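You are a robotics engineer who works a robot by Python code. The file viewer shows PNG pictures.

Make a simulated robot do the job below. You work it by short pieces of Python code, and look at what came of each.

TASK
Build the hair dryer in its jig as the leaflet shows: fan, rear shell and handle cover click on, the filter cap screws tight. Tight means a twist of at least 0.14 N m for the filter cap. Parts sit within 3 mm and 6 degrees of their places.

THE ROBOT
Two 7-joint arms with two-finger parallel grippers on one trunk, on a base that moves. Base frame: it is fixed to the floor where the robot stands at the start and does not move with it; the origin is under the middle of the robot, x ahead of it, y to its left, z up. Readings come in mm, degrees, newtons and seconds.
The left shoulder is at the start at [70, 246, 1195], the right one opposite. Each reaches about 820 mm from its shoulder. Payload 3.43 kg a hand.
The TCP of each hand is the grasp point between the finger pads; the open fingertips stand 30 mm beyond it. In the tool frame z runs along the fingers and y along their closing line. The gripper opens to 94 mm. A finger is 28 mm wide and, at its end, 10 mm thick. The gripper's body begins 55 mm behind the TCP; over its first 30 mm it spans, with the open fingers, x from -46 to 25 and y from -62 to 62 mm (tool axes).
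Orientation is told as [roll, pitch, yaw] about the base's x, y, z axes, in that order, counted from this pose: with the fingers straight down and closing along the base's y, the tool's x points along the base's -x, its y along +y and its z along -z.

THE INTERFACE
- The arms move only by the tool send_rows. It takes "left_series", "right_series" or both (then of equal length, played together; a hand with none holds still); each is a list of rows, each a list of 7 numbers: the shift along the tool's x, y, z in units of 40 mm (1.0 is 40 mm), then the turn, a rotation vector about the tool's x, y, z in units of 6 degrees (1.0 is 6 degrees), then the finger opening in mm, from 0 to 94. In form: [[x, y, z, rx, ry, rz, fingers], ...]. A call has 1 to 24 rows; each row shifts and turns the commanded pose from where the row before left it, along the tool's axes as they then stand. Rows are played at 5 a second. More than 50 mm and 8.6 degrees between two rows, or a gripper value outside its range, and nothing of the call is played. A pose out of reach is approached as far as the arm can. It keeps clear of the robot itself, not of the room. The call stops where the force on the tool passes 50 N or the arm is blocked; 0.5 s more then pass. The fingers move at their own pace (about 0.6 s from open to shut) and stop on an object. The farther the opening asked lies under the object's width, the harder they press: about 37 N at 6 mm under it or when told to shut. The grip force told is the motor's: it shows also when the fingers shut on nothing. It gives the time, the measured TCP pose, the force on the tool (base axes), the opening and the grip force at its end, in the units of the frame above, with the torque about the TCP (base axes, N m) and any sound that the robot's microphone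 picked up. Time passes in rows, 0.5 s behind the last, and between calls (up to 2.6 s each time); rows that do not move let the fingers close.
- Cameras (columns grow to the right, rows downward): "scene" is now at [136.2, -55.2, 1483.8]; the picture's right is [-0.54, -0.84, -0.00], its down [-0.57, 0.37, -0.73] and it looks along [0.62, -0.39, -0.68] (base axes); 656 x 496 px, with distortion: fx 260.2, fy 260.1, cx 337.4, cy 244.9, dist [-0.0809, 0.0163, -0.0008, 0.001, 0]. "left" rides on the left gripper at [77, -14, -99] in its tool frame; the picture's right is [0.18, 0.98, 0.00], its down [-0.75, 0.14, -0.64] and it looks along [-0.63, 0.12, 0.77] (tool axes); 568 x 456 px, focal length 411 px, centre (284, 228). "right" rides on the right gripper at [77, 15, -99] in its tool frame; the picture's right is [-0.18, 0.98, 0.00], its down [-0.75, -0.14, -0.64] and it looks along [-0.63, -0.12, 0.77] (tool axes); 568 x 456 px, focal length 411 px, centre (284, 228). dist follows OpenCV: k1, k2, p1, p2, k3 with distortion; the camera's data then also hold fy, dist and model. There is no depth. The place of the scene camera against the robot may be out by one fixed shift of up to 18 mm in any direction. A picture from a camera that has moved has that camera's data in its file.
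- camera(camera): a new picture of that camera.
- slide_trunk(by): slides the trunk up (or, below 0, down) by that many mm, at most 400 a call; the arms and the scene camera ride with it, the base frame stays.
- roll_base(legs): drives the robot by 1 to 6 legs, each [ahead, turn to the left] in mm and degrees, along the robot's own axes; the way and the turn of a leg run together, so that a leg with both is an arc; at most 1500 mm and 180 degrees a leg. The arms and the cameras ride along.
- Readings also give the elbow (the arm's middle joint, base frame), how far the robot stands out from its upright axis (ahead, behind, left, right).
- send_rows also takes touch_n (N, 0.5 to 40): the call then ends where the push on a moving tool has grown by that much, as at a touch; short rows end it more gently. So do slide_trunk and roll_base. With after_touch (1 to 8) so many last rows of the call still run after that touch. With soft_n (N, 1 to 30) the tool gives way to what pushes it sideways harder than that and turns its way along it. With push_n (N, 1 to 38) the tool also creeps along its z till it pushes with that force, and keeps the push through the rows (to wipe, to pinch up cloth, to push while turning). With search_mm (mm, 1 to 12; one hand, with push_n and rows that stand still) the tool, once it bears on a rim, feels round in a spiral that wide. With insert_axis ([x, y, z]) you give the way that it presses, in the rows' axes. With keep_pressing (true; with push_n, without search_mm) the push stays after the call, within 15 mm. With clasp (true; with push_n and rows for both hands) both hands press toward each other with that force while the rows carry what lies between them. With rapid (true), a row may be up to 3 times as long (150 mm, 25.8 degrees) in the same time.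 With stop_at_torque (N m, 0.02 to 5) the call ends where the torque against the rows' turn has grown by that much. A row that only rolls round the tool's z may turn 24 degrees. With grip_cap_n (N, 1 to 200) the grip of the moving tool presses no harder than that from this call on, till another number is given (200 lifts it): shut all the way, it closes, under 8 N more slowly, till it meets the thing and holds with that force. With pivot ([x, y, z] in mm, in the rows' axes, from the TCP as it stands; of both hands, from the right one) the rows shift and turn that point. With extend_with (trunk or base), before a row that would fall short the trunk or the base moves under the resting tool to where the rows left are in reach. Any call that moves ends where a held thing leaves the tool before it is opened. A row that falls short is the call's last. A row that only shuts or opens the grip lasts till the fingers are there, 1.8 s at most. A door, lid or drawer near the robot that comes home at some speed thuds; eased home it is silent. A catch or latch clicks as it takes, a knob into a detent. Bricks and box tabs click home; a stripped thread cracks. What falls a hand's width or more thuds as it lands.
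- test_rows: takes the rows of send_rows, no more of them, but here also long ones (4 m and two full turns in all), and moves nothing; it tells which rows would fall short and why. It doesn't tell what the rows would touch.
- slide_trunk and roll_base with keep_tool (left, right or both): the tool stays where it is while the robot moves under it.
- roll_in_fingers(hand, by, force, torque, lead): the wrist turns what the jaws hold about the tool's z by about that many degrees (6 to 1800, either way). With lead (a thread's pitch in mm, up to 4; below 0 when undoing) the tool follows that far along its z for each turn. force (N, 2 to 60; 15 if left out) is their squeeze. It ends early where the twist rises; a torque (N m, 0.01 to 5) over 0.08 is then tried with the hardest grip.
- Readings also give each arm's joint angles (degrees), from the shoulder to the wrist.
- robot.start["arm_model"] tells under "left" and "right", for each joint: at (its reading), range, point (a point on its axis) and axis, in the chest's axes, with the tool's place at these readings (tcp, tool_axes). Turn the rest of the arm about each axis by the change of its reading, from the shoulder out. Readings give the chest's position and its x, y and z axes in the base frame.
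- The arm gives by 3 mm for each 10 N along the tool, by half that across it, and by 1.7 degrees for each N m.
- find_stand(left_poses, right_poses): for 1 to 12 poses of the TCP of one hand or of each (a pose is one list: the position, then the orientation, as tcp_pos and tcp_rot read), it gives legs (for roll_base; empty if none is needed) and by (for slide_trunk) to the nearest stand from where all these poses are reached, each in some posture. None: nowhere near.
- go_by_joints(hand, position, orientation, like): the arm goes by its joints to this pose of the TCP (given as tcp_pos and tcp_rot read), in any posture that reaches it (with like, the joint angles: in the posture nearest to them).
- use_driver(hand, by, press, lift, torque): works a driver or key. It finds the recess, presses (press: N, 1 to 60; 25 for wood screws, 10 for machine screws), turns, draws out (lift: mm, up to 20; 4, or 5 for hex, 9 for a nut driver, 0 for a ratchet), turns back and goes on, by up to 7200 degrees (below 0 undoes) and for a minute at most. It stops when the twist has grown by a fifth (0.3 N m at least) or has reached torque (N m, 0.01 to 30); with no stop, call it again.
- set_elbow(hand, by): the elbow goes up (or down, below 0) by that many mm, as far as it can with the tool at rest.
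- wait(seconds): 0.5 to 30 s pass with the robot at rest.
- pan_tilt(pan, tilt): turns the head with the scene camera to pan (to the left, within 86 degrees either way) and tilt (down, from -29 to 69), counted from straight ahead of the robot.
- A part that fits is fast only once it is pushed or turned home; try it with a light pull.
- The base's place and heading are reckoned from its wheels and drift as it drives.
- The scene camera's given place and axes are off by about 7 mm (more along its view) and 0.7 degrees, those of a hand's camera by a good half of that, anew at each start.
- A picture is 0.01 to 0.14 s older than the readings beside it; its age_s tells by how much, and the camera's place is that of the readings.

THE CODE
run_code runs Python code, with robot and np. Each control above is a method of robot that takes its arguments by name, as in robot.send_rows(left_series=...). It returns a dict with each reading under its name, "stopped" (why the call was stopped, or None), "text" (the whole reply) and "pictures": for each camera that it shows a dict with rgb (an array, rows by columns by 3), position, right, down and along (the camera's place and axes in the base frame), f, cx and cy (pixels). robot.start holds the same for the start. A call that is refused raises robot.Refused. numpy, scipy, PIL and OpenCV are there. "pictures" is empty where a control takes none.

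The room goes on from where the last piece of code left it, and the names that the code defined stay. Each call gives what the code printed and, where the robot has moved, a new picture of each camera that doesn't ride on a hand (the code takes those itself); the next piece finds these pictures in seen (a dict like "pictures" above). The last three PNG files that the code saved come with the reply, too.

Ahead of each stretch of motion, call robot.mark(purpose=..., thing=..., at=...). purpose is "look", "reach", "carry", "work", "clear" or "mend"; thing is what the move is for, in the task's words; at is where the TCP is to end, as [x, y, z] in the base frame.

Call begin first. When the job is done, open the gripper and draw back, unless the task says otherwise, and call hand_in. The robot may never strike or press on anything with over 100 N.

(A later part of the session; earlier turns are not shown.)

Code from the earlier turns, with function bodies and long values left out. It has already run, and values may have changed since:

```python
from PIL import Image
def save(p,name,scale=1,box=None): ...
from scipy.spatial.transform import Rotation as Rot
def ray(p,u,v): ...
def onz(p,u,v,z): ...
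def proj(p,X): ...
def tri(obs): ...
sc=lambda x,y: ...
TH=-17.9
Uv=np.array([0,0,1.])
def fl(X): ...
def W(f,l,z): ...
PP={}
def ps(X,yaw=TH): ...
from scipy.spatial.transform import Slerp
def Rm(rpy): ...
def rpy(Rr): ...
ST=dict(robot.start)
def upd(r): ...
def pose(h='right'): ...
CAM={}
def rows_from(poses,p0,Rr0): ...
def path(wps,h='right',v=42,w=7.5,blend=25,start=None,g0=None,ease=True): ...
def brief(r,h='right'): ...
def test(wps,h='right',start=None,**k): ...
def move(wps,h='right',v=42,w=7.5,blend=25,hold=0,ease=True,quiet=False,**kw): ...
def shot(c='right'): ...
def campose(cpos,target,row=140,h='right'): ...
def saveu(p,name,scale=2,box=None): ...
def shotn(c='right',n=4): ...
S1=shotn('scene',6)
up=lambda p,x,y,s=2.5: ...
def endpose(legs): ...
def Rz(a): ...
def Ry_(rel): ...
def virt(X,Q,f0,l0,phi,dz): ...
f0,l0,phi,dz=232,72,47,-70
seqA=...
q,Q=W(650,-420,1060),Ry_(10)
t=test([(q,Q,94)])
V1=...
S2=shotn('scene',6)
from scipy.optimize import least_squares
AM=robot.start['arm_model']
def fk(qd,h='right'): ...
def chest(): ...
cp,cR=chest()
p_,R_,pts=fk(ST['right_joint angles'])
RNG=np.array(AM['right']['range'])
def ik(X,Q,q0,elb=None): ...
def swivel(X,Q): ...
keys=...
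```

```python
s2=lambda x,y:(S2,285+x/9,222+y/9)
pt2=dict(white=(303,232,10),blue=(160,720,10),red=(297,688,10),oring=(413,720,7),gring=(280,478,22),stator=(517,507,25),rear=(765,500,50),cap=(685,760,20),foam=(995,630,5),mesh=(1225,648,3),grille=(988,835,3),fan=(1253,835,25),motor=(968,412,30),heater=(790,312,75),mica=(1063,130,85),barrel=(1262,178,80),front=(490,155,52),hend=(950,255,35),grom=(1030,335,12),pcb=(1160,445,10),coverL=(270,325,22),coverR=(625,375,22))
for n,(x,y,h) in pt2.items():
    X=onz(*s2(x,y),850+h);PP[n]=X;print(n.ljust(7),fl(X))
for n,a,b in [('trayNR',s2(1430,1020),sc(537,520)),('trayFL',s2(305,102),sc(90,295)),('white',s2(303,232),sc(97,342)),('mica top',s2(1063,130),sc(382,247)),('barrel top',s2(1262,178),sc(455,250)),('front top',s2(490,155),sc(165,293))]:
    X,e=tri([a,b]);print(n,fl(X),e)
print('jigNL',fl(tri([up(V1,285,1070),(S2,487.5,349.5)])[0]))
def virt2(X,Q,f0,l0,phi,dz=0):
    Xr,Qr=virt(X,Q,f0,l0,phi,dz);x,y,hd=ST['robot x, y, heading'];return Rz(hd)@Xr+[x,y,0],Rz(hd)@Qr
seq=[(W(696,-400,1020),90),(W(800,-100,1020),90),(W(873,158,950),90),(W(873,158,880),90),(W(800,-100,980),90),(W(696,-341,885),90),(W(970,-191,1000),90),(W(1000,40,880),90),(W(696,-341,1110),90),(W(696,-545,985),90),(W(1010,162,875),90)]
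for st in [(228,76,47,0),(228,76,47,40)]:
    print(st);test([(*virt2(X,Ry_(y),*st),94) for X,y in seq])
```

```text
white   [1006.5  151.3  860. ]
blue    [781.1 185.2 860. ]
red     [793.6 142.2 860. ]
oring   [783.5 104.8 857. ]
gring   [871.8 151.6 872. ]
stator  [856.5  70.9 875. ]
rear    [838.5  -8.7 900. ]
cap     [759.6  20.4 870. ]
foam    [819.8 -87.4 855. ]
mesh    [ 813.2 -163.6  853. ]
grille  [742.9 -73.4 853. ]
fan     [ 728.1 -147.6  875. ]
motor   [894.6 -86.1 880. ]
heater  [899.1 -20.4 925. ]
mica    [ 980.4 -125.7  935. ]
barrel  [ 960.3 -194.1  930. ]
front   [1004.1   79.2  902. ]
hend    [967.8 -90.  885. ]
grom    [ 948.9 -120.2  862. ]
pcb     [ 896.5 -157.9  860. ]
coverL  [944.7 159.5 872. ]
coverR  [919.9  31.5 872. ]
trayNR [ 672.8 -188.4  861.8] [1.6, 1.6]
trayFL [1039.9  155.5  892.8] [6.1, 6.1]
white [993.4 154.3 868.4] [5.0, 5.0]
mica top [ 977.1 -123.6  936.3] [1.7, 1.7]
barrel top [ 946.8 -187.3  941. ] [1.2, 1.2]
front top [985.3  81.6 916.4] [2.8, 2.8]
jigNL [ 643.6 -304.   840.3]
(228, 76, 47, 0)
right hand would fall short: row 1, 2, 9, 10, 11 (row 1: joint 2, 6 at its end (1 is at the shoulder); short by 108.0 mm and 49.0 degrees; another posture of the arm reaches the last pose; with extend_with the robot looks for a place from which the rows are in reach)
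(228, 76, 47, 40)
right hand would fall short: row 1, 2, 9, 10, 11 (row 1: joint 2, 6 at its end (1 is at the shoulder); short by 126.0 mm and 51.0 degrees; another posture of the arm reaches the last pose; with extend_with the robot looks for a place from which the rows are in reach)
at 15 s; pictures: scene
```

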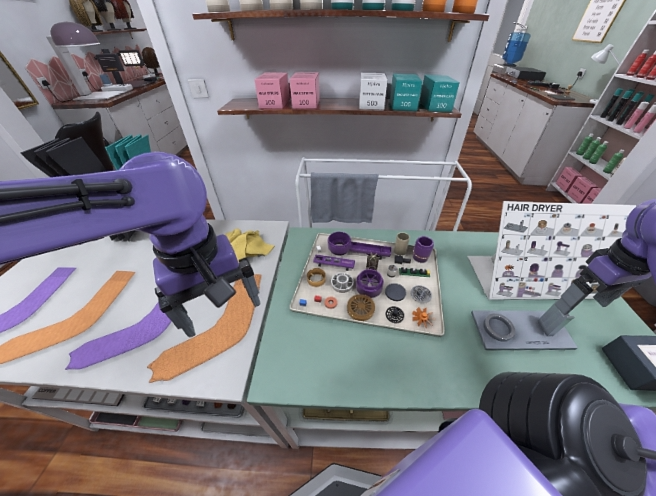

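```python
t=test([(pose()[0]+[0,0,-10],pose()[1],94)]);print(t.keys())
def elbowpos(X,Q,s):
    sh=np.array(AM['right']['point'][1]);w=X-Q[:,2]*190;d=w-sh;D=np.linalg.norm(d);u=d/D
    a=(291**2-336**2+D*D)/(2*D);rr=np.sqrt(291**2-a*a);up_=Uv-u*u[2];up_/=np.linalg.norm(up_);sd=np.cross(u,up_)
    return sh+u*a+rr*(up_*np.cos(np.radians(s))+sd*np.sin(np.radians(s)))
def iks(X,Q,s,n=25,seed=0):
    rg=np.random.default_rng(seed);E=elbowpos(X,Q,s);out=[]
    for i in range(n):
        def f(qd):
            p,Rr,pts=fk(qd);return [*(p-X),*(np.degrees(Rot.from_matrix(Rr@Q.T).as_rotvec())*3),*((pts[3]-E)*.1)]
        so=least_squares(f,rg.uniform(RNG[:,0],RNG[:,1]),bounds=(RNG[:,0],RNG[:,1]),max_nfev=40)
        if np.linalg.norm(so.fun)<2 and not any(np.abs(so.x-o).max()<3 for o in out): out.append(so.x)
    return out
st=(228,76,47,0)
qnow=np.array(ST['right_joint angles'])
def toW(p,Rr,st): 
    Rb=Rz(TH+st[2]);return Rb@(p+[0,0,1195+st[3]])+W(st[0],st[1],0),Rb@Rr
Xr,Qr=virt(W(696,-385,1040),Ry_(90),*st);Xr=Xr-[0,0,1195]
for s in(-30,-45,-60):
    for so in iks(Xr,Qr,s,14):
        print(s,so)
        for a in np.linspace(0,1,6):
            p_,R_,pts=fk(qnow+(so-qnow)*a);pw,Rw=toW(p_,R_,st);print('     ',fl(pw),rpy(Rw),'elbow',fl(toW(pts[3],R_,st)[0]))
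```

```text
every row is in reach
dict_keys(['stopped', 'text', 'every row is in reach', 'pictures'])
-30 [ -23.1  147.    74.7  106.8 -158.2   63.4  -10.5]
      [ 772.1 -286.2 1062.9] [0.  0.1 5.5] elbow [ 474.3 -315.6 1101.3]
      [ 771.6 -303.4 1015.3] [ -6.6   5.1 -12.4] elbow [ 454.4 -331.8 1198.8]
      [ 797.7 -376.2  988.4] [-24.5  -4.4  -9.7] elbow [ 467.3 -312.5 1298.6]
      [ 821.  -428.7 1001.1] [-39.4  -3.6  18. ] elbow [ 510.4 -260.5 1377.9]
      [ 794.3 -419.2 1009.2] [-29.9   5.7  51.9] elbow [ 574.4 -186.  1417.7]
      [ 696.  -385.1 1039.9] [ 0.  -0.  72.1] elbow [ 644.3 -104.7 1407.4]
-30 [ 157.7   32.8 -105.3  106.8 -158.8   62.9   -9.8]
      [ 772.1 -286.2 1062.9] [0.  0.1 5.5] elbow [ 474.3 -315.6 1101.3]
      [818.6 -65.6 932.3] [11.3  5.2 17.4] elbow [ 584.8 -287.  1109.2]
      [790.8  23.2 799.9] [ 5.3  1.4 32.1] elbow [ 662.3 -240.8 1150.7]
      [778.5 -60.8 729. ] [-4.  -2.3 55. ] elbow [ 701.5 -194.2 1221.8]
      [ 775.8 -244.3  809.5] [-4.  -0.3 74.3] elbow [ 697.3 -150.6 1314.4]
      [ 696. -385. 1040.] [-0.   0.  72.1] elbow [ 641.9 -106.  1409. ]
-30 [ -23.   147.    74.7  106.7   56.1  -63.4 -156.1]
      [ 772.1 -286.2 1062.9] [0.  0.1 5.5] elbow [ 474.3 -315.6 1101.3]
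      [ 707.  -237.1 1036. ] [28.2  2.5 38.9] elbow [ 454.4 -331.8 1198.8]
      [ 663.7 -206.6 1037. ] [ 47.4 -15.8  45.7] elbow [ 467.3 -312.5 1298.6]
      [ 665.3 -207.1 1031.9] [ 44.7 -31.1  40.6] elbow [ 510.4 -260.5 1377.9]
      [ 686.  -267.8 1015.5] [ 18.1 -29.3  52.1] elbow [ 574.3 -186.  1417.7]
      [ 696.  -385.1 1039.9] [ 0.  -0.  72.1] elbow [ 644.2 -104.8 1407.4]
-45 [ -37.3  143.9   75.3  106.8 -147.1   72.7  -22.3]
      [ 772.1 -286.2 1062.9] [0.  0.1 5.5] elbow [ 474.3 -315.6 1101.3]
      [ 769.9 -295.2 1013.1] [ -4.9   6.5 -10.2] elbow [ 457.9 -331.4 1209.3]
      [ 793.2 -365.4  978.4] [-22.1  -1.3  -6.9] elbow [ 480.8 -304.9 1314.7]
      [ 810.4 -422.7  985.4] [-35.7   0.3  20.3] elbow [ 537.  -242.5 1388.5]
      [ 780.5 -419.9  998.8] [-25.8   7.7  53.8] elbow [ 611.2 -160.5 1410. ]
      [ 696. -385. 1040.] [-0.   0.  72.1] elbow [ 682.9  -81.1 1372.5]
-45 [ 142.7   36.1 -104.7  106.8 -147.1   72.7  -22.3]
      [ 772.1 -286.2 1062.9] [0.  0.1 5.5] elbow [ 474.3 -315.6 1101.3]
      [803.8 -66.9 921.8] [14.7  6.9 18.3] elbow [ 579.1 -291.1 1112.6]
      [749.6   9.2 773.9] [12.3  4.9 31.5] elbow [ 655.  -247.4 1147.5]
      [711.1 -93.7 697.4] [ 4.9  0.5 51.6] elbow [ 700.3 -198.  1206.2]
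      [ 714.  -275.7  787.9] [ 2.6 -0.5 70. ] elbow [ 712.3 -143.9 1285.5]
      [ 696. -385. 1040.] [-0.   0.  72.1] elbow [ 682.9  -81.1 1372.5]
-45 [ -37.3  143.9   75.3  106.8   73.3  -72.8 -161.8]
      [ 772.1 -286.2 1062.9] [0.  0.1 5.5] elbow [ 474.3 -315.6 1101.3]
      [ 700.2 -235.6 1038.3] [30.8  3.2 42.2] elbow [ 457.9 -331.4 1209.3]
      [ 652.3 -201.5 1045.2] [ 53.  -17.   47.1] elbow [ 480.8 -304.9 1314.7]
      [ 657.3 -197.  1040.8] [ 51.7 -33.   37.1] elbow [ 537.  -242.5 1388.5]
      [ 682.7 -259.3 1017.5] [ 21.1 -31.8  49. ] elbow [ 611.2 -160.6 1410. ]
      [ 696. -385. 1040.] [-0.   0.  72.1] elbow [ 682.9  -81.1 1372.5]
-60 [ -52.9  140.8   77.   106.8 -139.    84.8  -32.8]
      [ 772.1 -286.2 1062.9] [0.  0.1 5.5] elbow [ 474.3 -315.6 1101.3]
      [ 769.5 -288.2 1011.8] [-3.7  7.4 -8.7] elbow [ 461.7 -330.6 1220.7]
      [ 792.  -357.1  970.7] [-20.5   0.6  -4.3] elbow [ 496.1 -295.1 1330.7]
      [ 804.4 -416.9  973. ] [-33.    3.   23.5] elbow [ 565.8 -221.5 1394.8]
      [ 769.3 -418.1  989.9] [-22.3   8.7  56.6] elbow [ 647.9 -134.6 1392.5]
      [ 696. -385. 1040.] [ 0.   0.  72.1] elbow [ 715.2  -63.3 1324.8]
-60 [ 127.    39.2 -103.   106.8 -139.    84.8  -32.8]
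      [ 772.1 -286.2 1062.9] [0.  0.1 5.5] elbow [ 474.3 -315.6 1101.3]
      [791.5 -69.4 912.7] [17.5  8.1 18.3] elbow [ 573.4 -295.1 1116.9]
      [714.9  -5.5 753.4] [17.5  7.3 29.7] elbow [ 647.4 -254.2 1146.6]
      [ 651.2 -124.1  678.1] [11.3  2.1 47.5] elbow [ 697.  -203.3 1192.6]
      [ 656.6 -304.7  779.4] [ 7.3 -0.9 65.5] elbow [ 722.1 -141.3 1255. ]
      [ 696. -385. 1040.] [ 0.   0.  72.1] elbow [ 715.2  -63.3 1324.8]
-60 [ -52.9  140.8   77.   106.8   90.1  -84.8 -163.7]
      [ 772.1 -286.2 1062.9] [0.  0.1 5.5] elbow [ 474.3 -315.6 1101.3]
      [ 693.5 -236.5 1041.2] [33.1  4.5 45.3] elbow [ 461.7 -330.6 1220.7]
      [ 641.2 -199.8 1054.5] [ 58.8 -17.   48.3] elbow [ 496.1 -295.1 1330.7]
      [ 649.  -189.7 1050.5] [ 59.2 -33.1  33. ] elbow [ 565.8 -221.5 1394.8]
      [ 678.5 -252.4 1019.8] [ 25.1 -33.3  44.8] elbow [ 647.9 -134.6 1392.5]
      [ 696. -385. 1040.] [ 0.   0.  72.1] elbow [ 715.2  -63.4 1324.8]
at 15 s; pictures: scene
```

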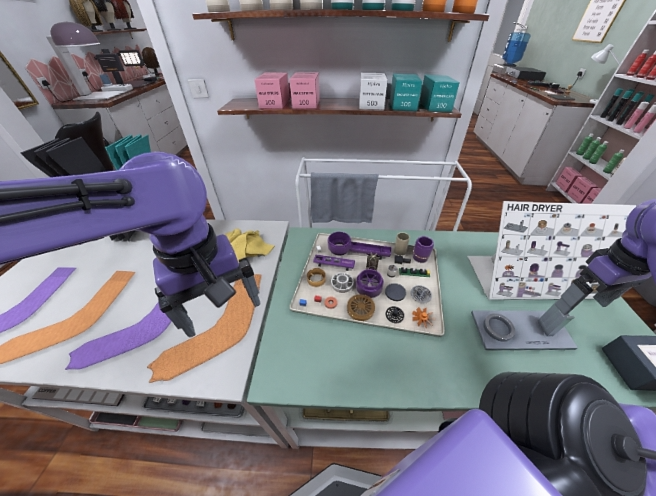

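```python
def fkf(h):
    m=AM[h];AX=np.array(m['axis']);AX/=np.linalg.norm(AX,axis=1)[:,None];PT=np.array(m['point']);at=np.array(m['at']);tc=np.array(m['tcp']);TA=np.array(m['tool_axes']).T
    Ks=[np.array([[0,-a[2],a[1]],[a[2],0,-a[0]],[-a[1],a[0],0]]) for a in AX];K2=[k@k for k in Ks];I=np.eye(3)
    def f(qd):
        Rr=I;t=np.zeros(3);th=np.radians(qd-at)
        for i in range(7):
            if i==3: e=Rr@PT[3]+t
            Ri=I+np.sin(th[i])*Ks[i]+(1-np.cos(th[i]))*K2[i];t=t+Rr@(PT[i]-Ri@PT[i]);Rr=Rr@Ri
        return Rr@tc+t,Rr@TA,e
    return f
FK={h:fkf(h) for h in AM}
def elbowpos(X,Q,s,h):
    sh=np.array(AM[h]['point'][1]);w=X-Q[:,2]*190;d=w-sh;D=np.linalg.norm(d);u=d/D
    a=(291**2-336**2+D*D)/(2*D);rr=np.sqrt(max(1,291**2-a*a));up_=Uv-u*u[2];up_/=np.linalg.norm(up_);sd=np.cross(u,up_)*(1 if h=='right' else -1)
    return sh+u*a+rr*(up_*np.cos(np.radians(s))+sd*np.sin(np.radians(s))),D
def ikl(X,Q,s,q0,h='left'):
    E,D=elbowpos(X,Q,s,h)
    def f(qd):
        p,Rr,e=FK[h](qd);return [*(p-X),*((Rr-Q).ravel()*150),*((e-E)*.1)]
    so=least_squares(f,q0,method='lm');return so.x,D
keys=dict(ring=(696,-341,885),top=(696,-341,1075),grom=(696,-545,1000),fan=(728,-148,890),barrel=(950,-190,910),hous=(985,30,900),white=(1000,153,885),gring=(872,152,885),blue=(781,185,885))
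for st in [(228,-160,-45,0),(228,-110,-62,0)]:
    for s in (30,60):
        print(st,'swivel',s);q0=np.array([110,50,50,96,-6,-100,0.])
        for n,X in keys.items():
            Xr,Qr=virt(W(*X),Ry_(0),*st);so,D=ikl(Xr-[0,0,1195],Qr,s,q0);q0=so;print('  ',n.ljust(7),so.round(),round(D))
```

```text
(228, -160, -45, 0) swivel 30
   ring    [128.  21.  20. 110. -46. -40. 104.] 409
   top     [155.  24.  22. 113. -18. -66.  97.] 398
   grom    [118.  -1.  35.  62. -12. -77. 101.] 565
   fan     [152.  42. -13. 130. -66. -34.  92.] 320
   barrel  [125.  43.   7.  76. -24. -59.  55.] 530
   hous    [140.  62. -15.  69. -22. -61.  29.] 547
   white   [132.  73. -11.  49. -16. -69.  13.] 592
   gring   [189.  61. -67.  92. -35. -48.  19.] 475
   blue    [207.  51. -88. 109. -46. -41.  18.] 414
(228, -160, -45, 0) swivel 60
   ring    [111.  43.  44. 110. -66. -66. 122.] 409
   top     [138.  46.  47. 113. -36. -88. 122.] 398
   grom    [106.  10.  61.  62. -37. -90. 117.] 565
   fan     [163.  70. -13. 130. -77. -63. 104.] 320
   barrel  [112.  61.  40.  76. -49. -76.  72.] 530
   hous    [145.  80.   5.  69. -48. -77.  45.] 547
   white   [123.  86.  25.  49. -43. -80.  25.] 592
   gring   [ 60. 115.  87.  93. -58. -70.  38.] 475
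   blue    [ 67. 132.  77. 109. -66. -66.  36.] 414
(228, -110, -62, 0) swivel 30
   ring    [136.  33.   6. 117. -53. -37. 111.] 378
   top     [169.  29.   3. 120. -19. -64. 100.] 365
   grom    [125.  15.  26.  74. -15. -71. 104.] 535
   fan     [173.  47. -41. 136. -75. -32.  98.] 290
   barrel  [149.  56. -20.  86. -28. -55.  56.] 499
   hous    [187.  65. -65.  78. -25. -57.  28.] 524
   white   [211.  72. -92.  58. -19. -65.  12.] 575
   gring   [ 218.   50. -102.   96.  -37.  -46.   17.] 461
   blue    [ 224.   37. -112.  111.  -47.  -40.   15.] 405
(228, -110, -62, 0) swivel 60
   ring    [125.  59.  28. 117. -70. -65. 127.] 378
   top     [161.  56.  20. 120. -37. -87. 125.] 365
   grom    [111.  30.  55.  74. -39. -87. 122.] 535
   fan     [ 36. 116. 109. 136. -81. -63. 106.] 290
   barrel  [-17. 103. 168.  86. -52. -74.  75.] 499
   hous    [ 59. 110.  89.  78. -51. -75.  46.] 524
   white   [ 78. 111.  69.  58. -46. -78.  26.] 575
   gring   [ 72. 136.  72.  96. -60. -69.  36.] 461
   blue    [ 72. 153.  67. 111. -67. -66.  33.] 405
at 15 s; pictures: none, as the robot has not moved
```

```python
def endpose(legs,x,y,h):
    for a,t in legs:
        ch=a if abs(t)<1e-6 else a*np.sin(np.radians(t/2))/np.radians(t/2)
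        x+=ch*np.cos(np.radians(h+t/2));y+=ch*np.sin(np.radians(h+t/2));h+=t
    return x,y,h
x0,y0,h0=ST['robot x, y, heading']
for X in [W(-900,700,1000),W(-1100,0,1000),W(-900,-700,1000),W(-300,1100,1000)]:
    r=robot.find_stand(left_poses=[ps(X,180)])
    if r['legs'] is not None:
        x,y,h=endpose(r['legs'],x0,y0,h0);print(fl(X),'stand',fl(np.array([x,y,0])),h-TH)
    else: print(None)
for legs in ([[-205,-80],[312,0]],[[-170,-88],[295,9]]):
    x,y,h=endpose(legs[:1],x0,y0,h0);print(fl(np.array([x,y,0])),h-TH)
    x,y,h=endpose(legs,x0,y0,h0);print(legs,fl(np.array([x,y,0])),h-TH)
for h in('left','right'):
    sg=1 if h=='right' else -1
    Rc=np.array([[-0.18*sg,-0.75,-0.63],[0.98,-0.14*sg,-0.12*sg],[0,-0.64,0.77]])
    CAM[h]=(np.array([77,14.5*sg,-99.3]),Rot.from_matrix(CAM[h][1]).as_matrix())
st=(227,-150,-46,0)
qo,Qo=campose(W(385,-395,1085),W(696,-385,955),row=150,h='right');print(fl(qo),rpy(Qo))
qR,QR=virt2(qo,Qo,*st);qL,QL=virt2(W(700,-300,1055),Ry_(-90),*st);print(fl(qR),rpy(QR),fl(qL),rpy(QL))
def both(wl,wr,v=42,w=7.5):
    a=path(wl,'left',v,w);b=path(wr,'right',v,w)
    n=max(len(a),len(b));a+=[a[-1]]*(n-len(a));b+=[b[-1]]*(n-len(b))
    return rows_from(a,*pose('left')),rows_from(b,*pose('right'))
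a,b=both([(qL,QL,94)],[(W(680,-100,1060),Rot.from_matrix([pose()[1],QR]).mean([.55,.45]).as_matrix(),94),(qR,QR,94)])
print(len(a));print(robot.test_rows(left_series=a,right_series=b)['text'])
seq=[(W(700,-300,1055),-90),(W(872,152,980),-90),(W(872,152,885),-90),(W(696,-341,950),-90),(W(696,-341,885),-90),(W(950,-190,910),-90),(W(985,30,900),-101),(W(696,-341,1120),-90)]
test([(*virt2(X,Ry_(y),*st),94) for X,y in seq],'left')
seq=[(W(700,-300,1055),-90),(W(1000,153,885),-101),(W(696,-455,1030),-90),(W(781,185,885),-101),(W(696,-545,1010),-90),(W(728,-148,890),-90)]
test([(*virt2(X,Ry_(y),*st),94) for X,y in seq],'left')
```

```text
[-900.  700. 1000.] stand [-269.5  375.4    0. ] 47.699999999999996
[-1100.     0.  1000.] stand [-319.2 -102.7    0. ] 92.70000000000002
[-900. -700. 1000.] stand [-328.5 -643.2    0. ] 62.699999999999996
[-300. 1100. 1000.] stand [-39.6 433.8   0. ] 32.699999999999996
[16.3 79.1  0. ] -47.300000000000004
[[-205, -80], [312, 0]] [ 227.9 -150.2    0. ] -47.300000000000004
[52.7 85.3  0. ] -55.300000000000004
[[-170, -88], [295, 9]] [ 239.  -143.1    0. ] -46.300000000000004
[ 507.8 -391.  1055. ] [ -8.2 -37.3  -2.6]
[ 494.9  283.3 1055. ] [ -8.2 -37.3  76.1] [ 443.3  489.6 1055. ] [  0.    0.  -29.2]
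19
right hand would fall short: row 9, 10, 11, 12, 13, 14, 15 (row 9: joint 4 at its end (1 is at the shoulder); short by 27.0 mm and 3.0 degrees; another posture of the arm reaches the last pose; with extend_with the robot looks for a place from which the rows are in reach)
every row is in reach
every row is in reach
at 15 s; pictures: scene
```

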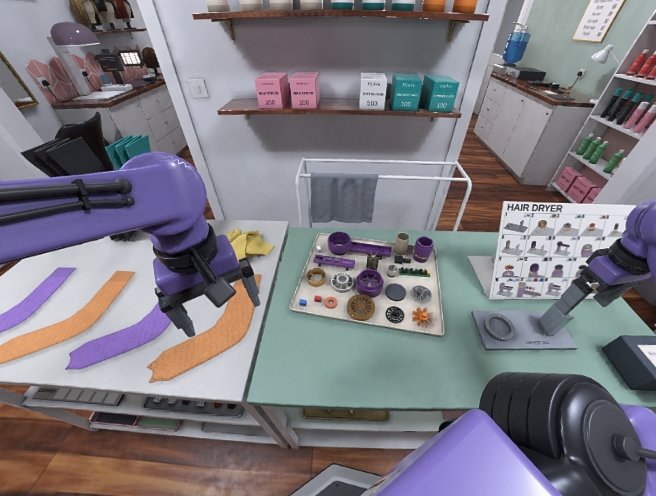

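```python
mid=lambda A,B,t:Slerp([0,1],Rot.from_matrix([A,B]))(t).as_matrix()
Qn=pose()[1]
a,b=both([(qL,QL,94)],[(W(740,-170,1065),mid(Qn,QR,.3),94),(W(690,110,1065),mid(Qn,QR,.7),94),(qR,QR,94)])
t=robot.test_rows(left_series=a,right_series=b);print(len(a),t['text'])
if 'every row' in t['text']:
    robot.mark(purpose='reach',thing='jig and parts tray',at=qL.tolist())
    r=upd(robot.send_rows(left_series=a,right_series=b));brief(r,'left');brief(r,'right');print(r['right_joint angles'],r['left_joint angles'],r['stands out'])
    if not r['stopped']:
        robot.mark(purpose='reach',thing='jig and parts tray',at=W(700,-300,1055).tolist())
        r=upd(robot.roll_base(legs=[[-205,-79],[306,0]]));print(r['text'])
        print(fl(np.array([*r['robot x, y, heading'][:2],0])),r['robot x, y, heading'][2]-TH)
        robot.mark(purpose='look',thing='jig and parts tray',at=r['left_tcp_pos'])
        r=upd(robot.pan_tilt(pan=45,tilt=52))
        V2=shotn('left',4);O1=shotn('right',4);saveu(V2,'l.png',2);saveu(O1,'r.png',2)
```

```text
21 every row is in reach
t 19.5 stop: None | pos [ 572.   330.5 1056. ] fl [ 442.7  490.3 1056. ] rot [0.1, 0.3, -29.2] F [-0.9, -0.8, 0.2] T [0.01, 0.01, 0.03] w 94.0 gf 0.1
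   > left joints allow a turn about the tool's z of: [220.0, -220.0]
   > right joints allow a turn about the tool's z of: [100.0, -320.0]
t 19.5 stop: None | pos [ 557.8  117.4 1054.3] fl [ 494.7  283.2 1054.3] rot [-8.2, -37.2, 76.1] F [-0.1, 0.3, 0.1] T [0.02, -0.01, -0.01] w 94.1 gf 0.1
   > left joints allow a turn about the tool's z of: [220.0, -220.0]
   > right joints allow a turn about the tool's z of: [100.0, -320.0]
[118.9, 31.0, 70.2, 136.5, -97.6, -58.8, 75.3] [145.7, 50.4, 35.9, 119.8, -39.6, -84.1, 29.1] [488.0, 272.0, 537.0, 441.0]
time: 25.3
left_tcp_pos: [614.8, -450.6, 1054.0]
left_tcp_rot: [0.1, 0.4, -104.0]
left_contact_force: [-0.5, -0.4, -0.7]
left_torque: [0.01, 0.03, 0.0]
left_gripper_width: 94.0
left_finger_force: 0.0
left_joint angles: [145.8, 50.3, 35.9, 119.7, -39.5, -84.0, 29.0]
left_elbow: [692.9, -140.3, 1342.9]
right_tcp_pos: [403.9, -491.9, 1054.1]
right_tcp_rot: [-8.1, -37.3, 1.2]
right_contact_force: [-0.3, 0.2, -0.5]
right_torque: [0.01, 0.0, 0.03]
right_gripper_width: 94.1
right_finger_force: 0.0
right_joint angles: [118.9, 31.2, 70.1, 136.6, -97.8, -58.6, 75.3]
right_elbow: [20.0, -643.0, 1312.9]
trunk travel left (down, up): [-774.0, 66.0]
robot x, y, heading: [193.1, -194.1, -60.3]
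stands out: [490.0, 272.0, 538.0, 442.0]
chest position: [194.7, -192.1, 1192.5]
chest axes: [[0.496, -0.8683, -0.0015], [0.8683, 0.496, -0.0001], [0.0008, -0.0012, 1.0]]
head pan, tilt: [-32.6, 42.9]
[ 243.4 -125.4    0. ] -42.4
at 27 s; pictures: scene, l.png, r.png
```

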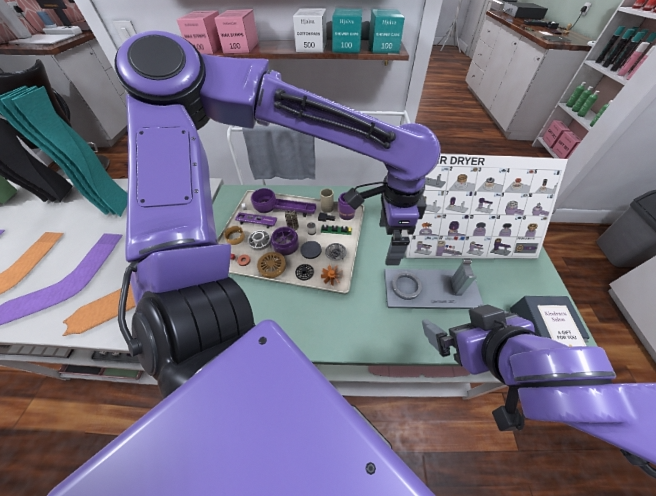

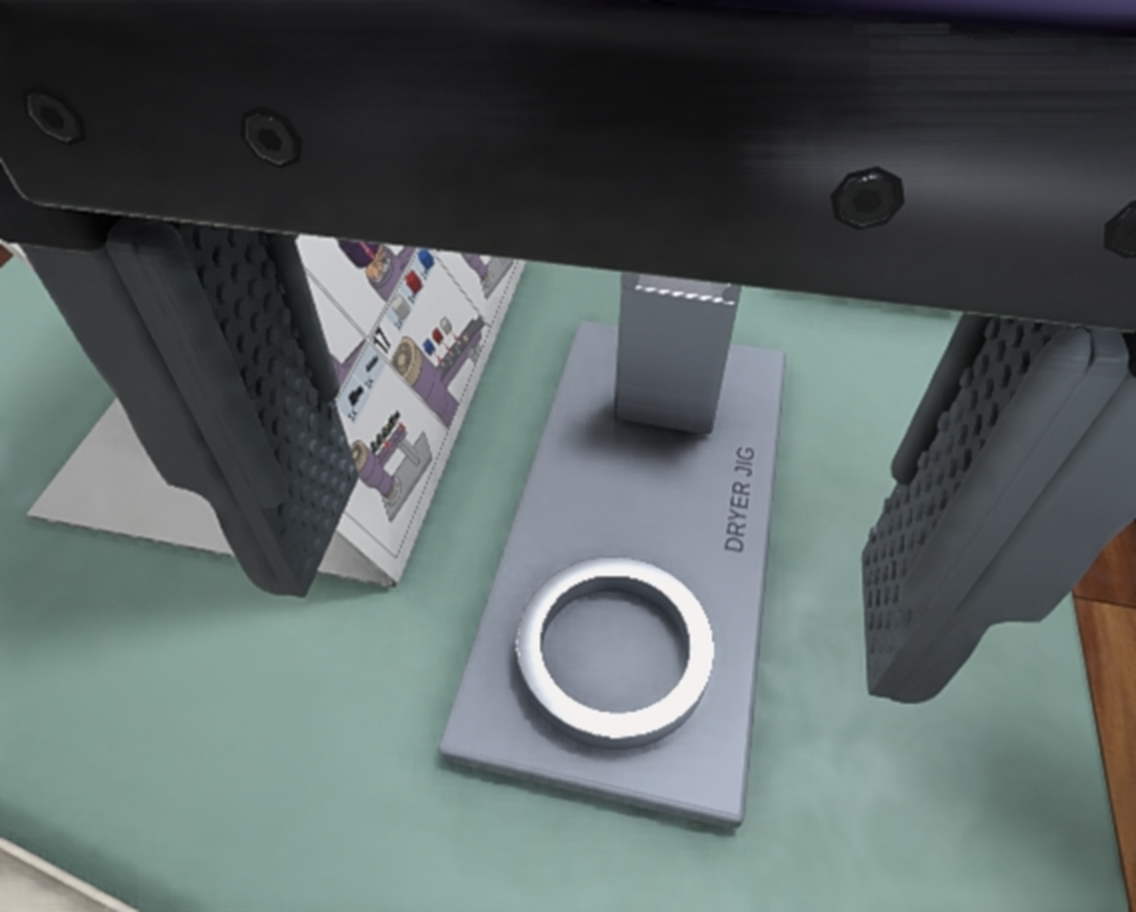

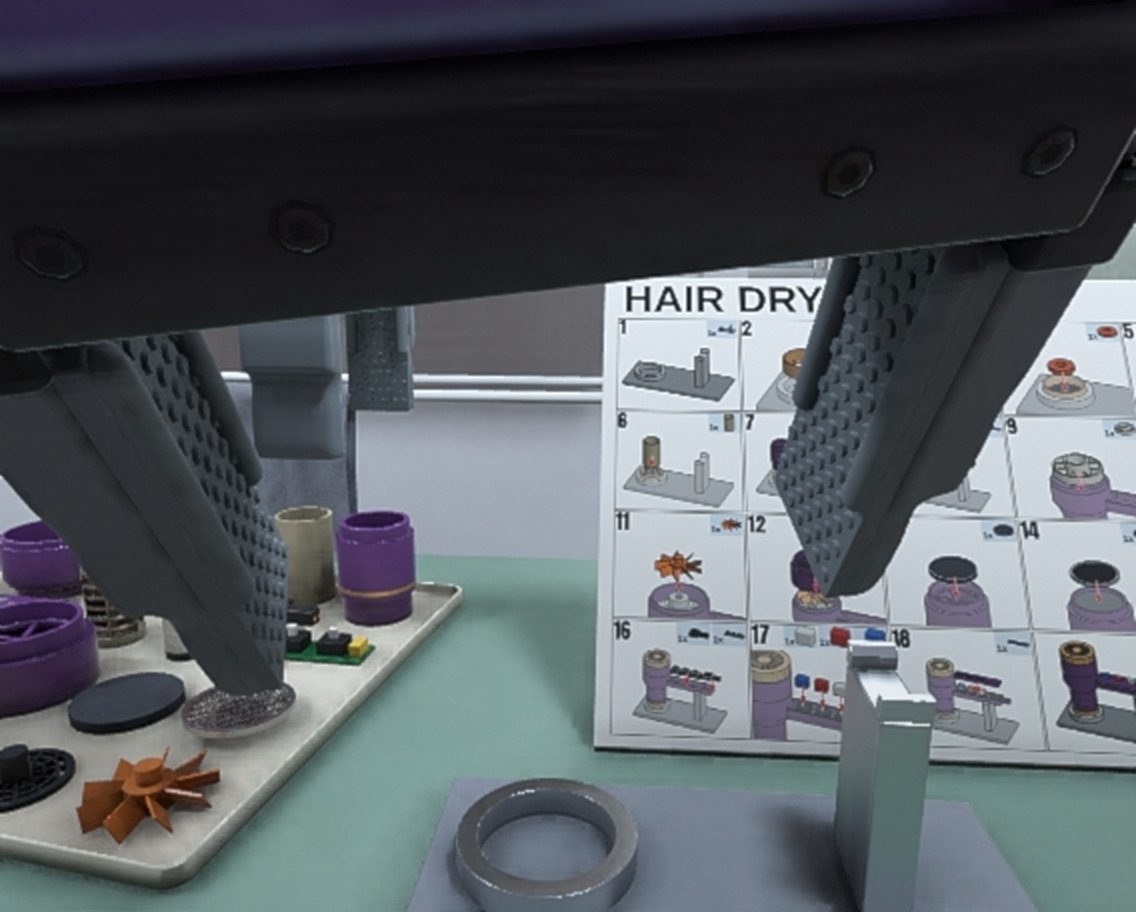

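```python
from scipy.ndimage import map_coordinates,gaussian_filter
np.set_printoptions(precision=2,suppress=True,linewidth=160)
S3=shotn('scene',5)
def camR(c): return Rot.from_matrix(np.stack([c['right'],c['down'],c['along']],1)).as_matrix()
for h,c in(('left',V2),('right',O1)):
    p,Rr=pose(h);print(h,Rr.T@(c['position']-p),Rot.from_matrix(CAM[h][1].T@Rr.T@camR(c)).as_rotvec(degrees=True))
def circ(x,y,z,r,a0=0,a1=360,n=72):
    a=np.radians(np.linspace(a0,a1,n,endpoint=(a1-a0<360)))+np.radians(TH);return np.stack([x+r*np.cos(a),y+r*np.sin(a),np.full(n,z*1.)],1)
def cw(f,l,z,r,a0=0,a1=360,n=72): return circ(*W(f,l,z),r,a0,a1,n)
def seg(A,B,n=20): return np.linspace(np.array(A,float),np.array(B,float),n)
def edges(p,uv,rng=3,pol=0):
    """sub-pixel edge along the normal of polyline uv; returns points, normals, strength"""
    if '_g' not in p: p['_g']=gaussian_filter(p['rgb'].astype(float),(.6,.6,0))
    t=np.gradient(uv,axis=0);t/=np.linalg.norm(t,axis=1)[:,None]+1e-9;nr=np.stack([-t[:,1],t[:,0]],1)
    s=np.arange(-rng-.5,rng+.51,.25);pts=uv[:,None]+nr[:,None]*s[None,:,None]
    I=np.stack([map_coordinates(p['_g'][...,k],[pts[...,1],pts[...,0]],order=3 if False else 1,mode='nearest') for k in range(3)],-1)
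    d=I[:,4:]-I[:,:-4];ss=s[2:-2]
    g=np.linalg.norm(d,axis=-1) if pol==0 else np.maximum(0,pol*d.sum(-1)/1.73)
    g=gaussian_filter(g,(0,1.2));k=g.argmax(1);kk=np.clip(k,1,len(ss)-2);i=np.arange(len(uv))
    a,b,c=g[i,kk-1],g[i,kk],g[i,kk+1];off=ss[kk]+.25*np.clip(.5*(a-c)/(a-2*b+c-1e-9),-1,1)
    H,Wd=p['rgb'].shape[:2];ok=(k==kk)&(uv[:,0]>3)&(uv[:,0]<Wd-4)&(uv[:,1]>3)&(uv[:,1]<H-4)
    return uv+nr*off[:,None],nr,b*ok
def fit(model,x0,rngs=(4,3,2,1.5),thr=5,prior=None,verbose=True):
    """model(x)-> list of (pic,points3d[,pol])"""
    x=np.array(x0,float)
    for rg in rngs:
        E=[edges(m[0],proj(m[0],m[1]),rg,m[2] if len(m)>2 else 0) for m in model(x)]
        def res(x):
            o=[(((proj(m[0],m[1])-e[0])*e[1]).sum(1))[e[2]>thr] for m,e in zip(model(x),E)]
            if prior is not None: o.append(prior(x))
            return np.concatenate(o)
        so=least_squares(res,x,loss='cauchy',f_scale=.4,x_scale=1.);x=so.x
    if verbose: print('fit',x,'n',len(so.fun),'med|e| %.2f'%np.median(np.abs(so.fun)))
    return x
from PIL import ImageDraw
def view(p,curves=(),box=None,scale=None,size=800,gam=1.,flip=None,grid=False):
    flip=('dist' not in p) if flip is None else flip
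    H,Wd=p['rgb'].shape[:2]
    if box is None:
        if len(curves):
            uv=np.concatenate([proj(p,c) for c in curves]);box=(max(0,int(uv[:,0].min())-14),max(0,int(uv[:,1].min())-14),min(Wd,int(uv[:,0].max())+15),min(H,int(uv[:,1].max())+15))
        else: box=(0,0,Wd,H)
    s=scale or size/max(box[2]-box[0],box[3]-box[1])
    a=p['rgb'] if gam==1 else (255*(p['rgb']/255.)**gam).astype(np.uint8)
    im=Image.fromarray(a).crop(box);im=im.resize((round(im.width*s),round(im.height*s)),Image.BICUBIC)
    if flip: im=im.rotate(180)
    T=lambda uv:(np.array([im.width,im.height])-(uv+.5-box[:2])*s) if flip else (uv+.5-box[:2])*s
    d=ImageDraw.Draw(im)
    for i,c in enumerate(curves):
        col=['red','lime','cyan','yellow','magenta','white'][i%6]
        for u,v in T(proj(p,c)): d.ellipse((u-1,v-1,u+1,v+1),fill=col)
    if grid:
        st_=10 if s>5 else 20 if s>2.6 else 50
        for u in range(-(-box[0]//st_)*st_,box[2],st_):
            x=T(np.array([u,0.]))[0];d.line((x,0,x,7),fill='yellow');d.text((x+2,7),str(u),fill='yellow')
        for v in range(-(-box[1]//st_)*st_,box[3],st_):
            y=T(np.array([0.,v]))[1];d.line((0,y,7,y),fill='yellow');d.text((9,y-5),str(v),fill='yellow')
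    return im
def out(*ims,name='o.png'):
    im=Image.new('RGB',(sum(i.width for i in ims)+6*(len(ims)-1),max(i.height for i in ims)));x=0
    for i in ims: im.paste(i,(x,0));x+=i.width+6
    im.save(name)
u2=lambda p,x,y:(p,567.5-x/2,455.5-y/2)
X,e=tri([u2(V2,615,648),u2(O1,547,838)]);print(fl(X),e)
m=lambda x:[(V2,cw(x[0],x[1],x[2],x[3])),(V2,cw(x[0],x[1],x[2],x[4])),(O1,cw(x[0]+x[5],x[1]+x[6],x[2],x[3])),(O1,cw(x[0]+x[5],x[1]+x[6],x[2],x[4]))]
x=fit(m,[*fl(X),37,28,0,0],prior=lambda x:x[5:]*.1)
mm=m(x);out(view(V2,[mm[0][1],mm[1][1]],size=600),view(O1,[mm[2][1],mm[3][1]],size=600))
p,Rr=pose('left');p=V2['position']-camR(V2)@CAM['left'][1].T@CAM['left'][0];Rr=camR(V2)@CAM['left'][1].T
cs=[np.concatenate([seg(p+Rr@[14,s*47,-20],p+Rr@[14,s*47,30]),seg(p+Rr@[-14,s*47,-20],p+Rr@[-14,s*47,30]),seg(p+Rr@[14,s*47,30],p+Rr@[-14,s*47,30]),seg(p+Rr@[14,s*47,30],p+Rr@[14,s*57,30],8)]) for s in(1,-1)]
out(view(V2,cs,size=1500,gam=.6),name='f.png')
```

```text
left [ 74.38 -12.95 -99.81] [-0.17 -0.03  0.15]
right [  73.95   13.52 -100.27] [0.15 0.01 0.02]
[ 723.96 -315.87  849.22] [0.0, 0.0]
fit [ 724.9  -320.9   845.76   40.09   30.68    7.65    6.08] n 260 med|e| 0.19
at 27 s; pictures: o.png, f.png
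```

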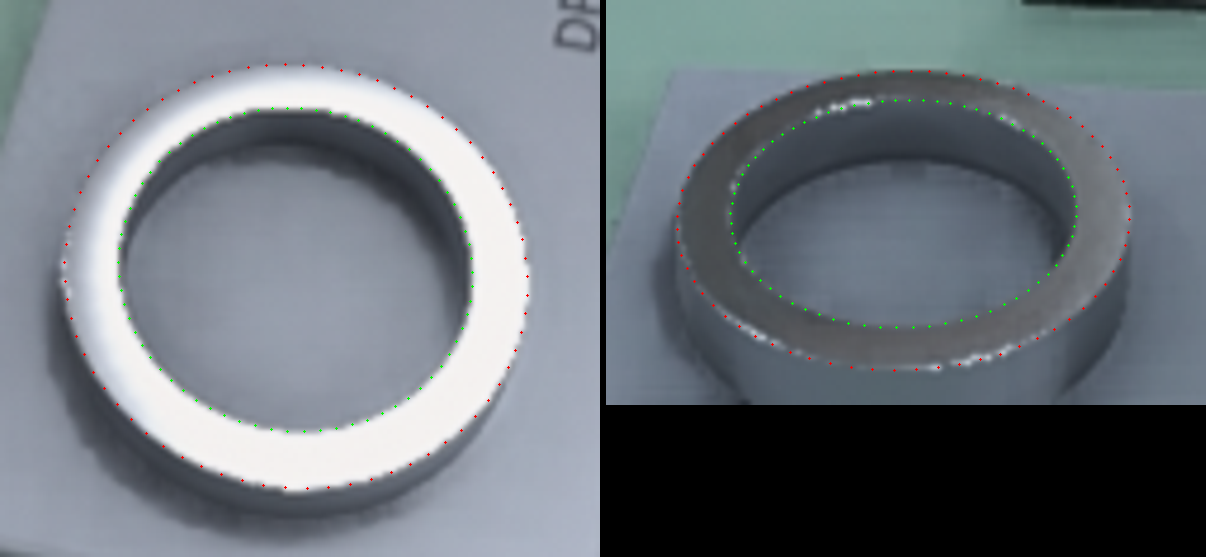

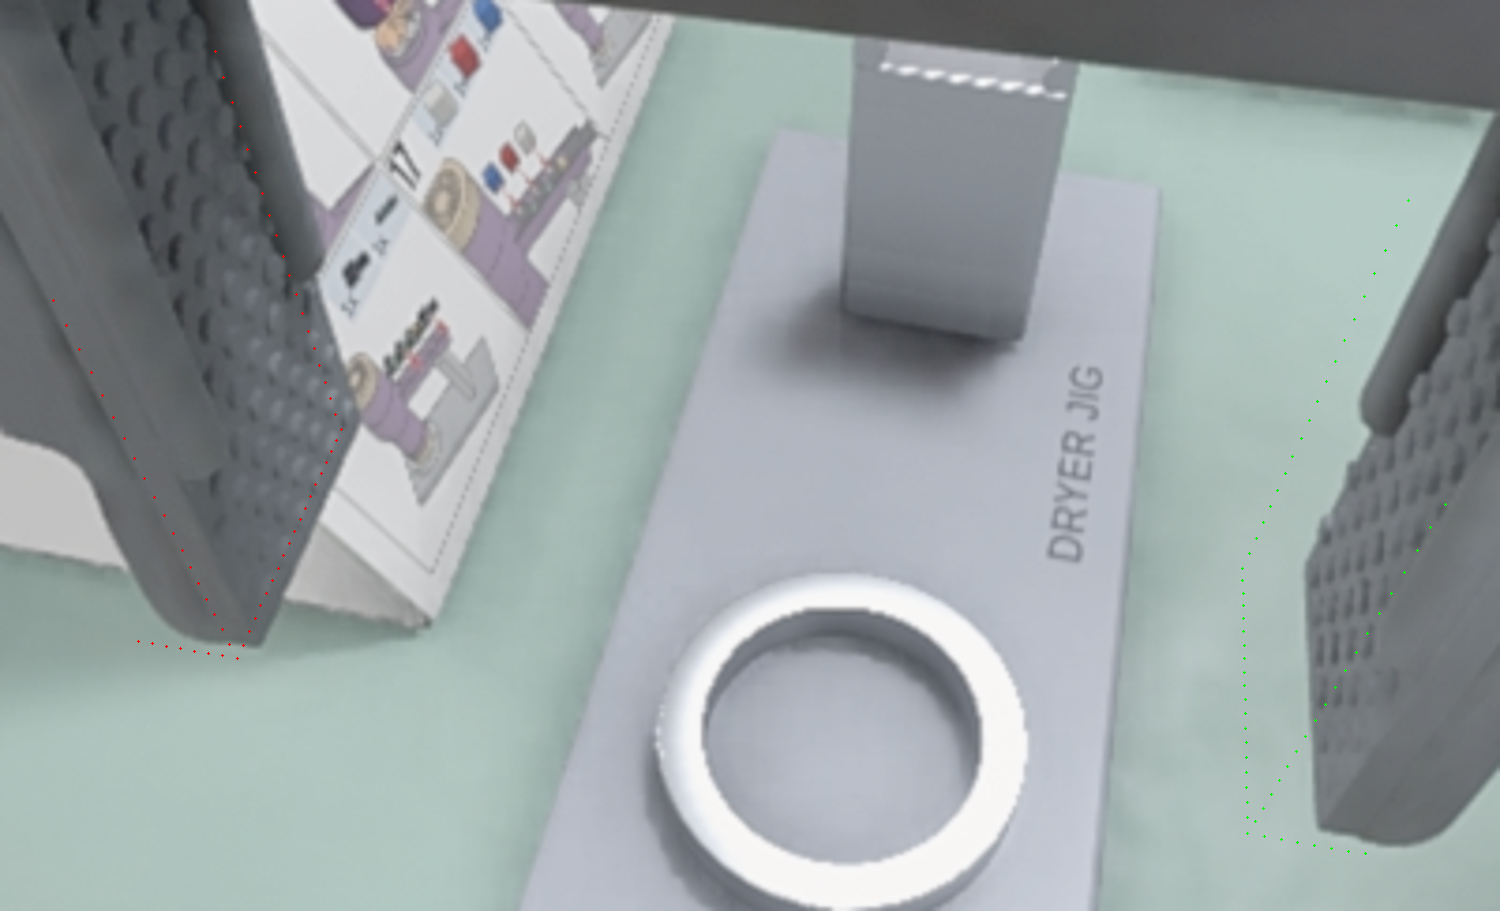

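```python
r=upd(robot.wait(seconds=0.5));print(r['left_tcp_pos'],r['left_tcp_rot'],r['right_tcp_pos'],r['chest position'],r['robot x, y, heading'])
for h in('left','right'):
    for i in range(2):
        c=shot(h);p,Rr=pose(h);print(h,c['position'],Rr.T@(c['position']-p),Rot.from_matrix(CAM[h][1].T@Rr.T@camR(c)).as_rotvec(degrees=True))
print(V2['position'],O1['position'])
cp,cR=chest();p_,R_,e_=FK['left'](np.array(ST['left_joint angles']));print(cp+cR@p_,rpy(cR@R_))
out(view(V2,box=(95,70,165,210),scale=7,gam=.55,grid=True),view(V2,box=(380,140,480,280),scale=7,gam=.55,grid=True))
```

```text
[614.6, -447.7, 1054.1] [0.0, 0.3, -104.0] [401.0, -490.7, 1053.7] [194.5, -191.3, 1193.8] [193.1, -194.1, -60.3]
left [ 619.9 -372.9 1154.3] [ 74.38 -12.95 -99.81] [-0.17 -0.03  0.15]
left [ 619.9 -372.9 1154.3] [ 74.38 -12.95 -99.81] [-0.17 -0.03  0.15]
right [ 282.6 -465.7 1086.2] [  74.01   13.53 -100.19] [0.15 0.01 0.02]
right [ 282.6 -465.7 1086.2] [  74.01   13.53 -100.19] [0.15 0.01 0.02]
[ 619.9 -372.9 1154.3] [ 282.6 -465.7 1086.3]
[ 614.74 -449.17 1055.26] [   0.09    0.27 -104.07]
at 28 s; pictures: scene, o.png
```

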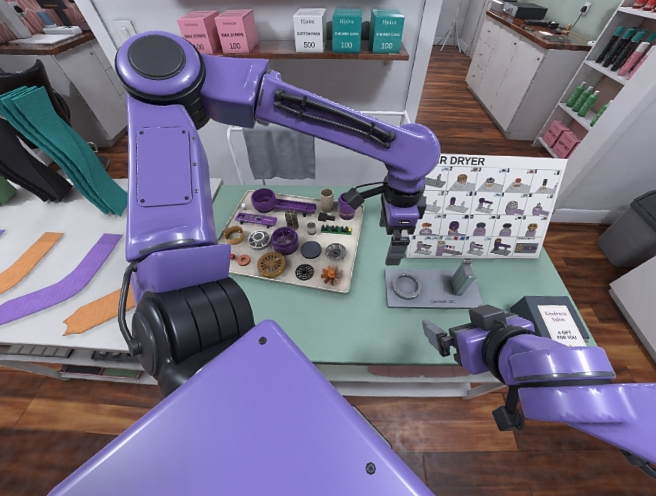

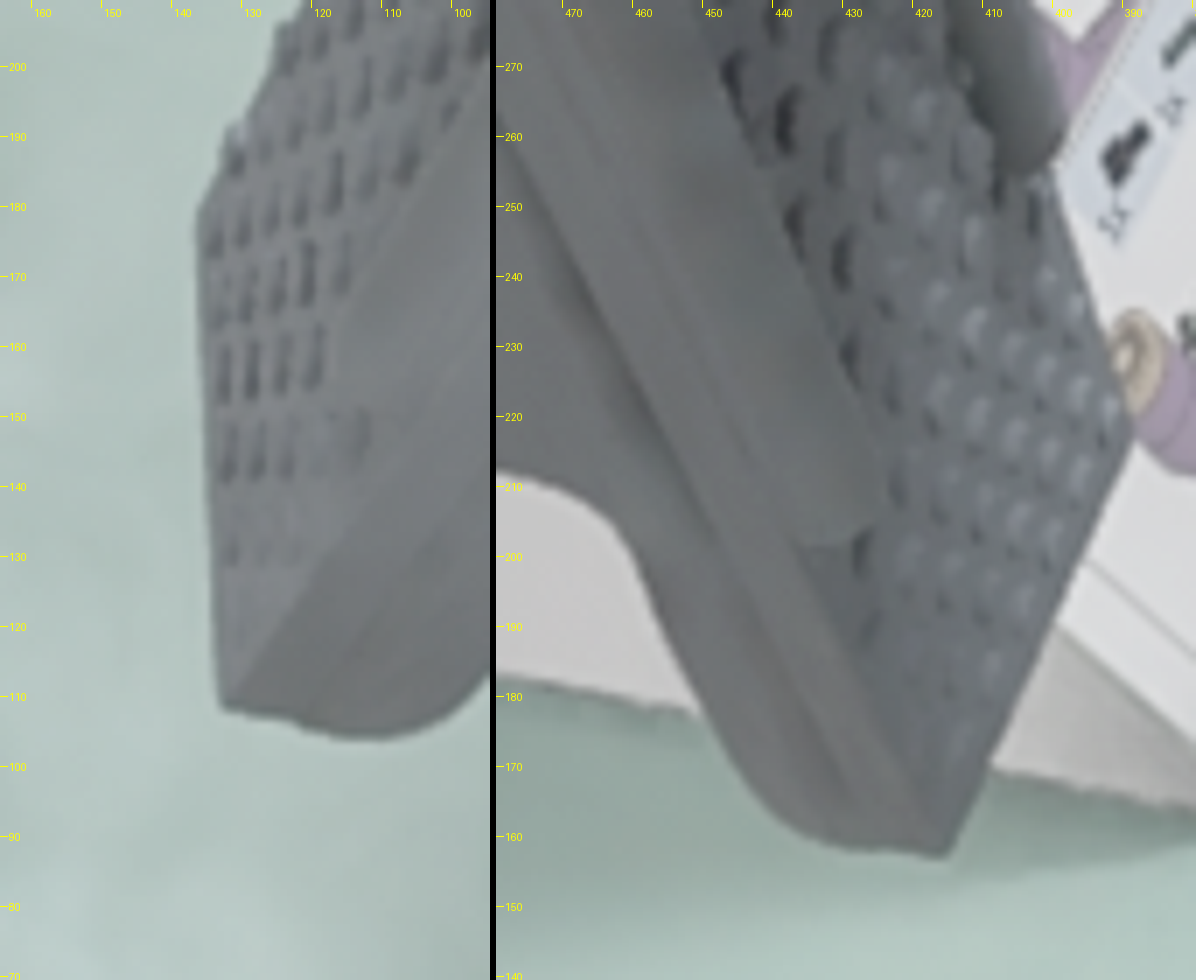

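```python
def toolpic(Rc,t): return dict(position=np.array(t,float),right=Rc[:,0],down=Rc[:,1],along=Rc[:,2],f=410.8,cx=283.5,cy=227.5)
obs=np.array([(132.8,108.3),(136.5,179),(414.8,157.2),(388.5,218)])
def fres(x,g=94):
    return (proj(toolpic(CAM['left'][1],x[:3]),[(x[3],-g/2,30),(-x[3],-g/2,30),(x[3],g/2,30),(-x[3],g/2,30)])-obs).ravel()
for g in(94,96,98):
    so=least_squares(fres,[77,-14,-99,14],args=(g,));print(g,so.x,so.fun)
def campose_tcp(c,h):
    Rr=camR(c)@CAM[h][1].T;return c['position']-Rr@CAM[h][0],Rr
CMD={'left':campose_tcp(V2,'left'),'right':campose_tcp(O1,'right')};GR={'left':94.,'right':94.}
print(fl(CMD['left'][0]),rpy(CMD['left'][1]))
def pose(h='left'): return CMD[h]
def rd(h='left'): return np.array(ST[h+'_tcp_pos'],float),Rm(ST[h+'_tcp_rot'])
# tray parts again, from the head camera at this stand
for n,(u,v,hh) in dict(gring=(234.5,234,22),grille=(305,272,3),fan=(331,273,25),cap=(271,263,20),barrel=(347,197,80)).items(): print(n,fl(onz(S3,u,v,845+hh)),fl(PP[n]))
X=onz(S3,405.5,285.5,858);print('ring',fl(X))
out(view(S3,box=(210,180,370,300),scale=8,grid=True))
```

```text
94 [ 75.17 -10.32 -93.26  13.41] [ 0.08  0.24 -0.17  0.22  0.41 -0.11 -0.37 -0.42]
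96 [ 76.77 -10.54 -95.88  13.7 ] [ 0.08  0.24 -0.17  0.22  0.41 -0.11 -0.37 -0.42]
98 [ 78.37 -10.76 -98.51  13.98] [ 0.08  0.24 -0.17  0.22  0.41 -0.11 -0.37 -0.42]
[ 724.19 -239.94 1054.83] [   0.1     0.14 -104.14]
gring [869.04 188.95 867.  ] [871.79 151.55 872.  ]
grille [755.73 -42.29 848.  ] [742.91 -73.37 853.  ]
fan [ 742.38 -116.61  870.  ] [ 728.11 -147.64  875.  ]
cap [769.82  54.04 865.  ] [759.6   20.44 870.  ]
barrel [ 986.37 -152.12  925.  ] [ 960.31 -194.13  930.  ]
ring [ 719.63 -316.83  858.  ]
at 28 s; pictures: o.png
```

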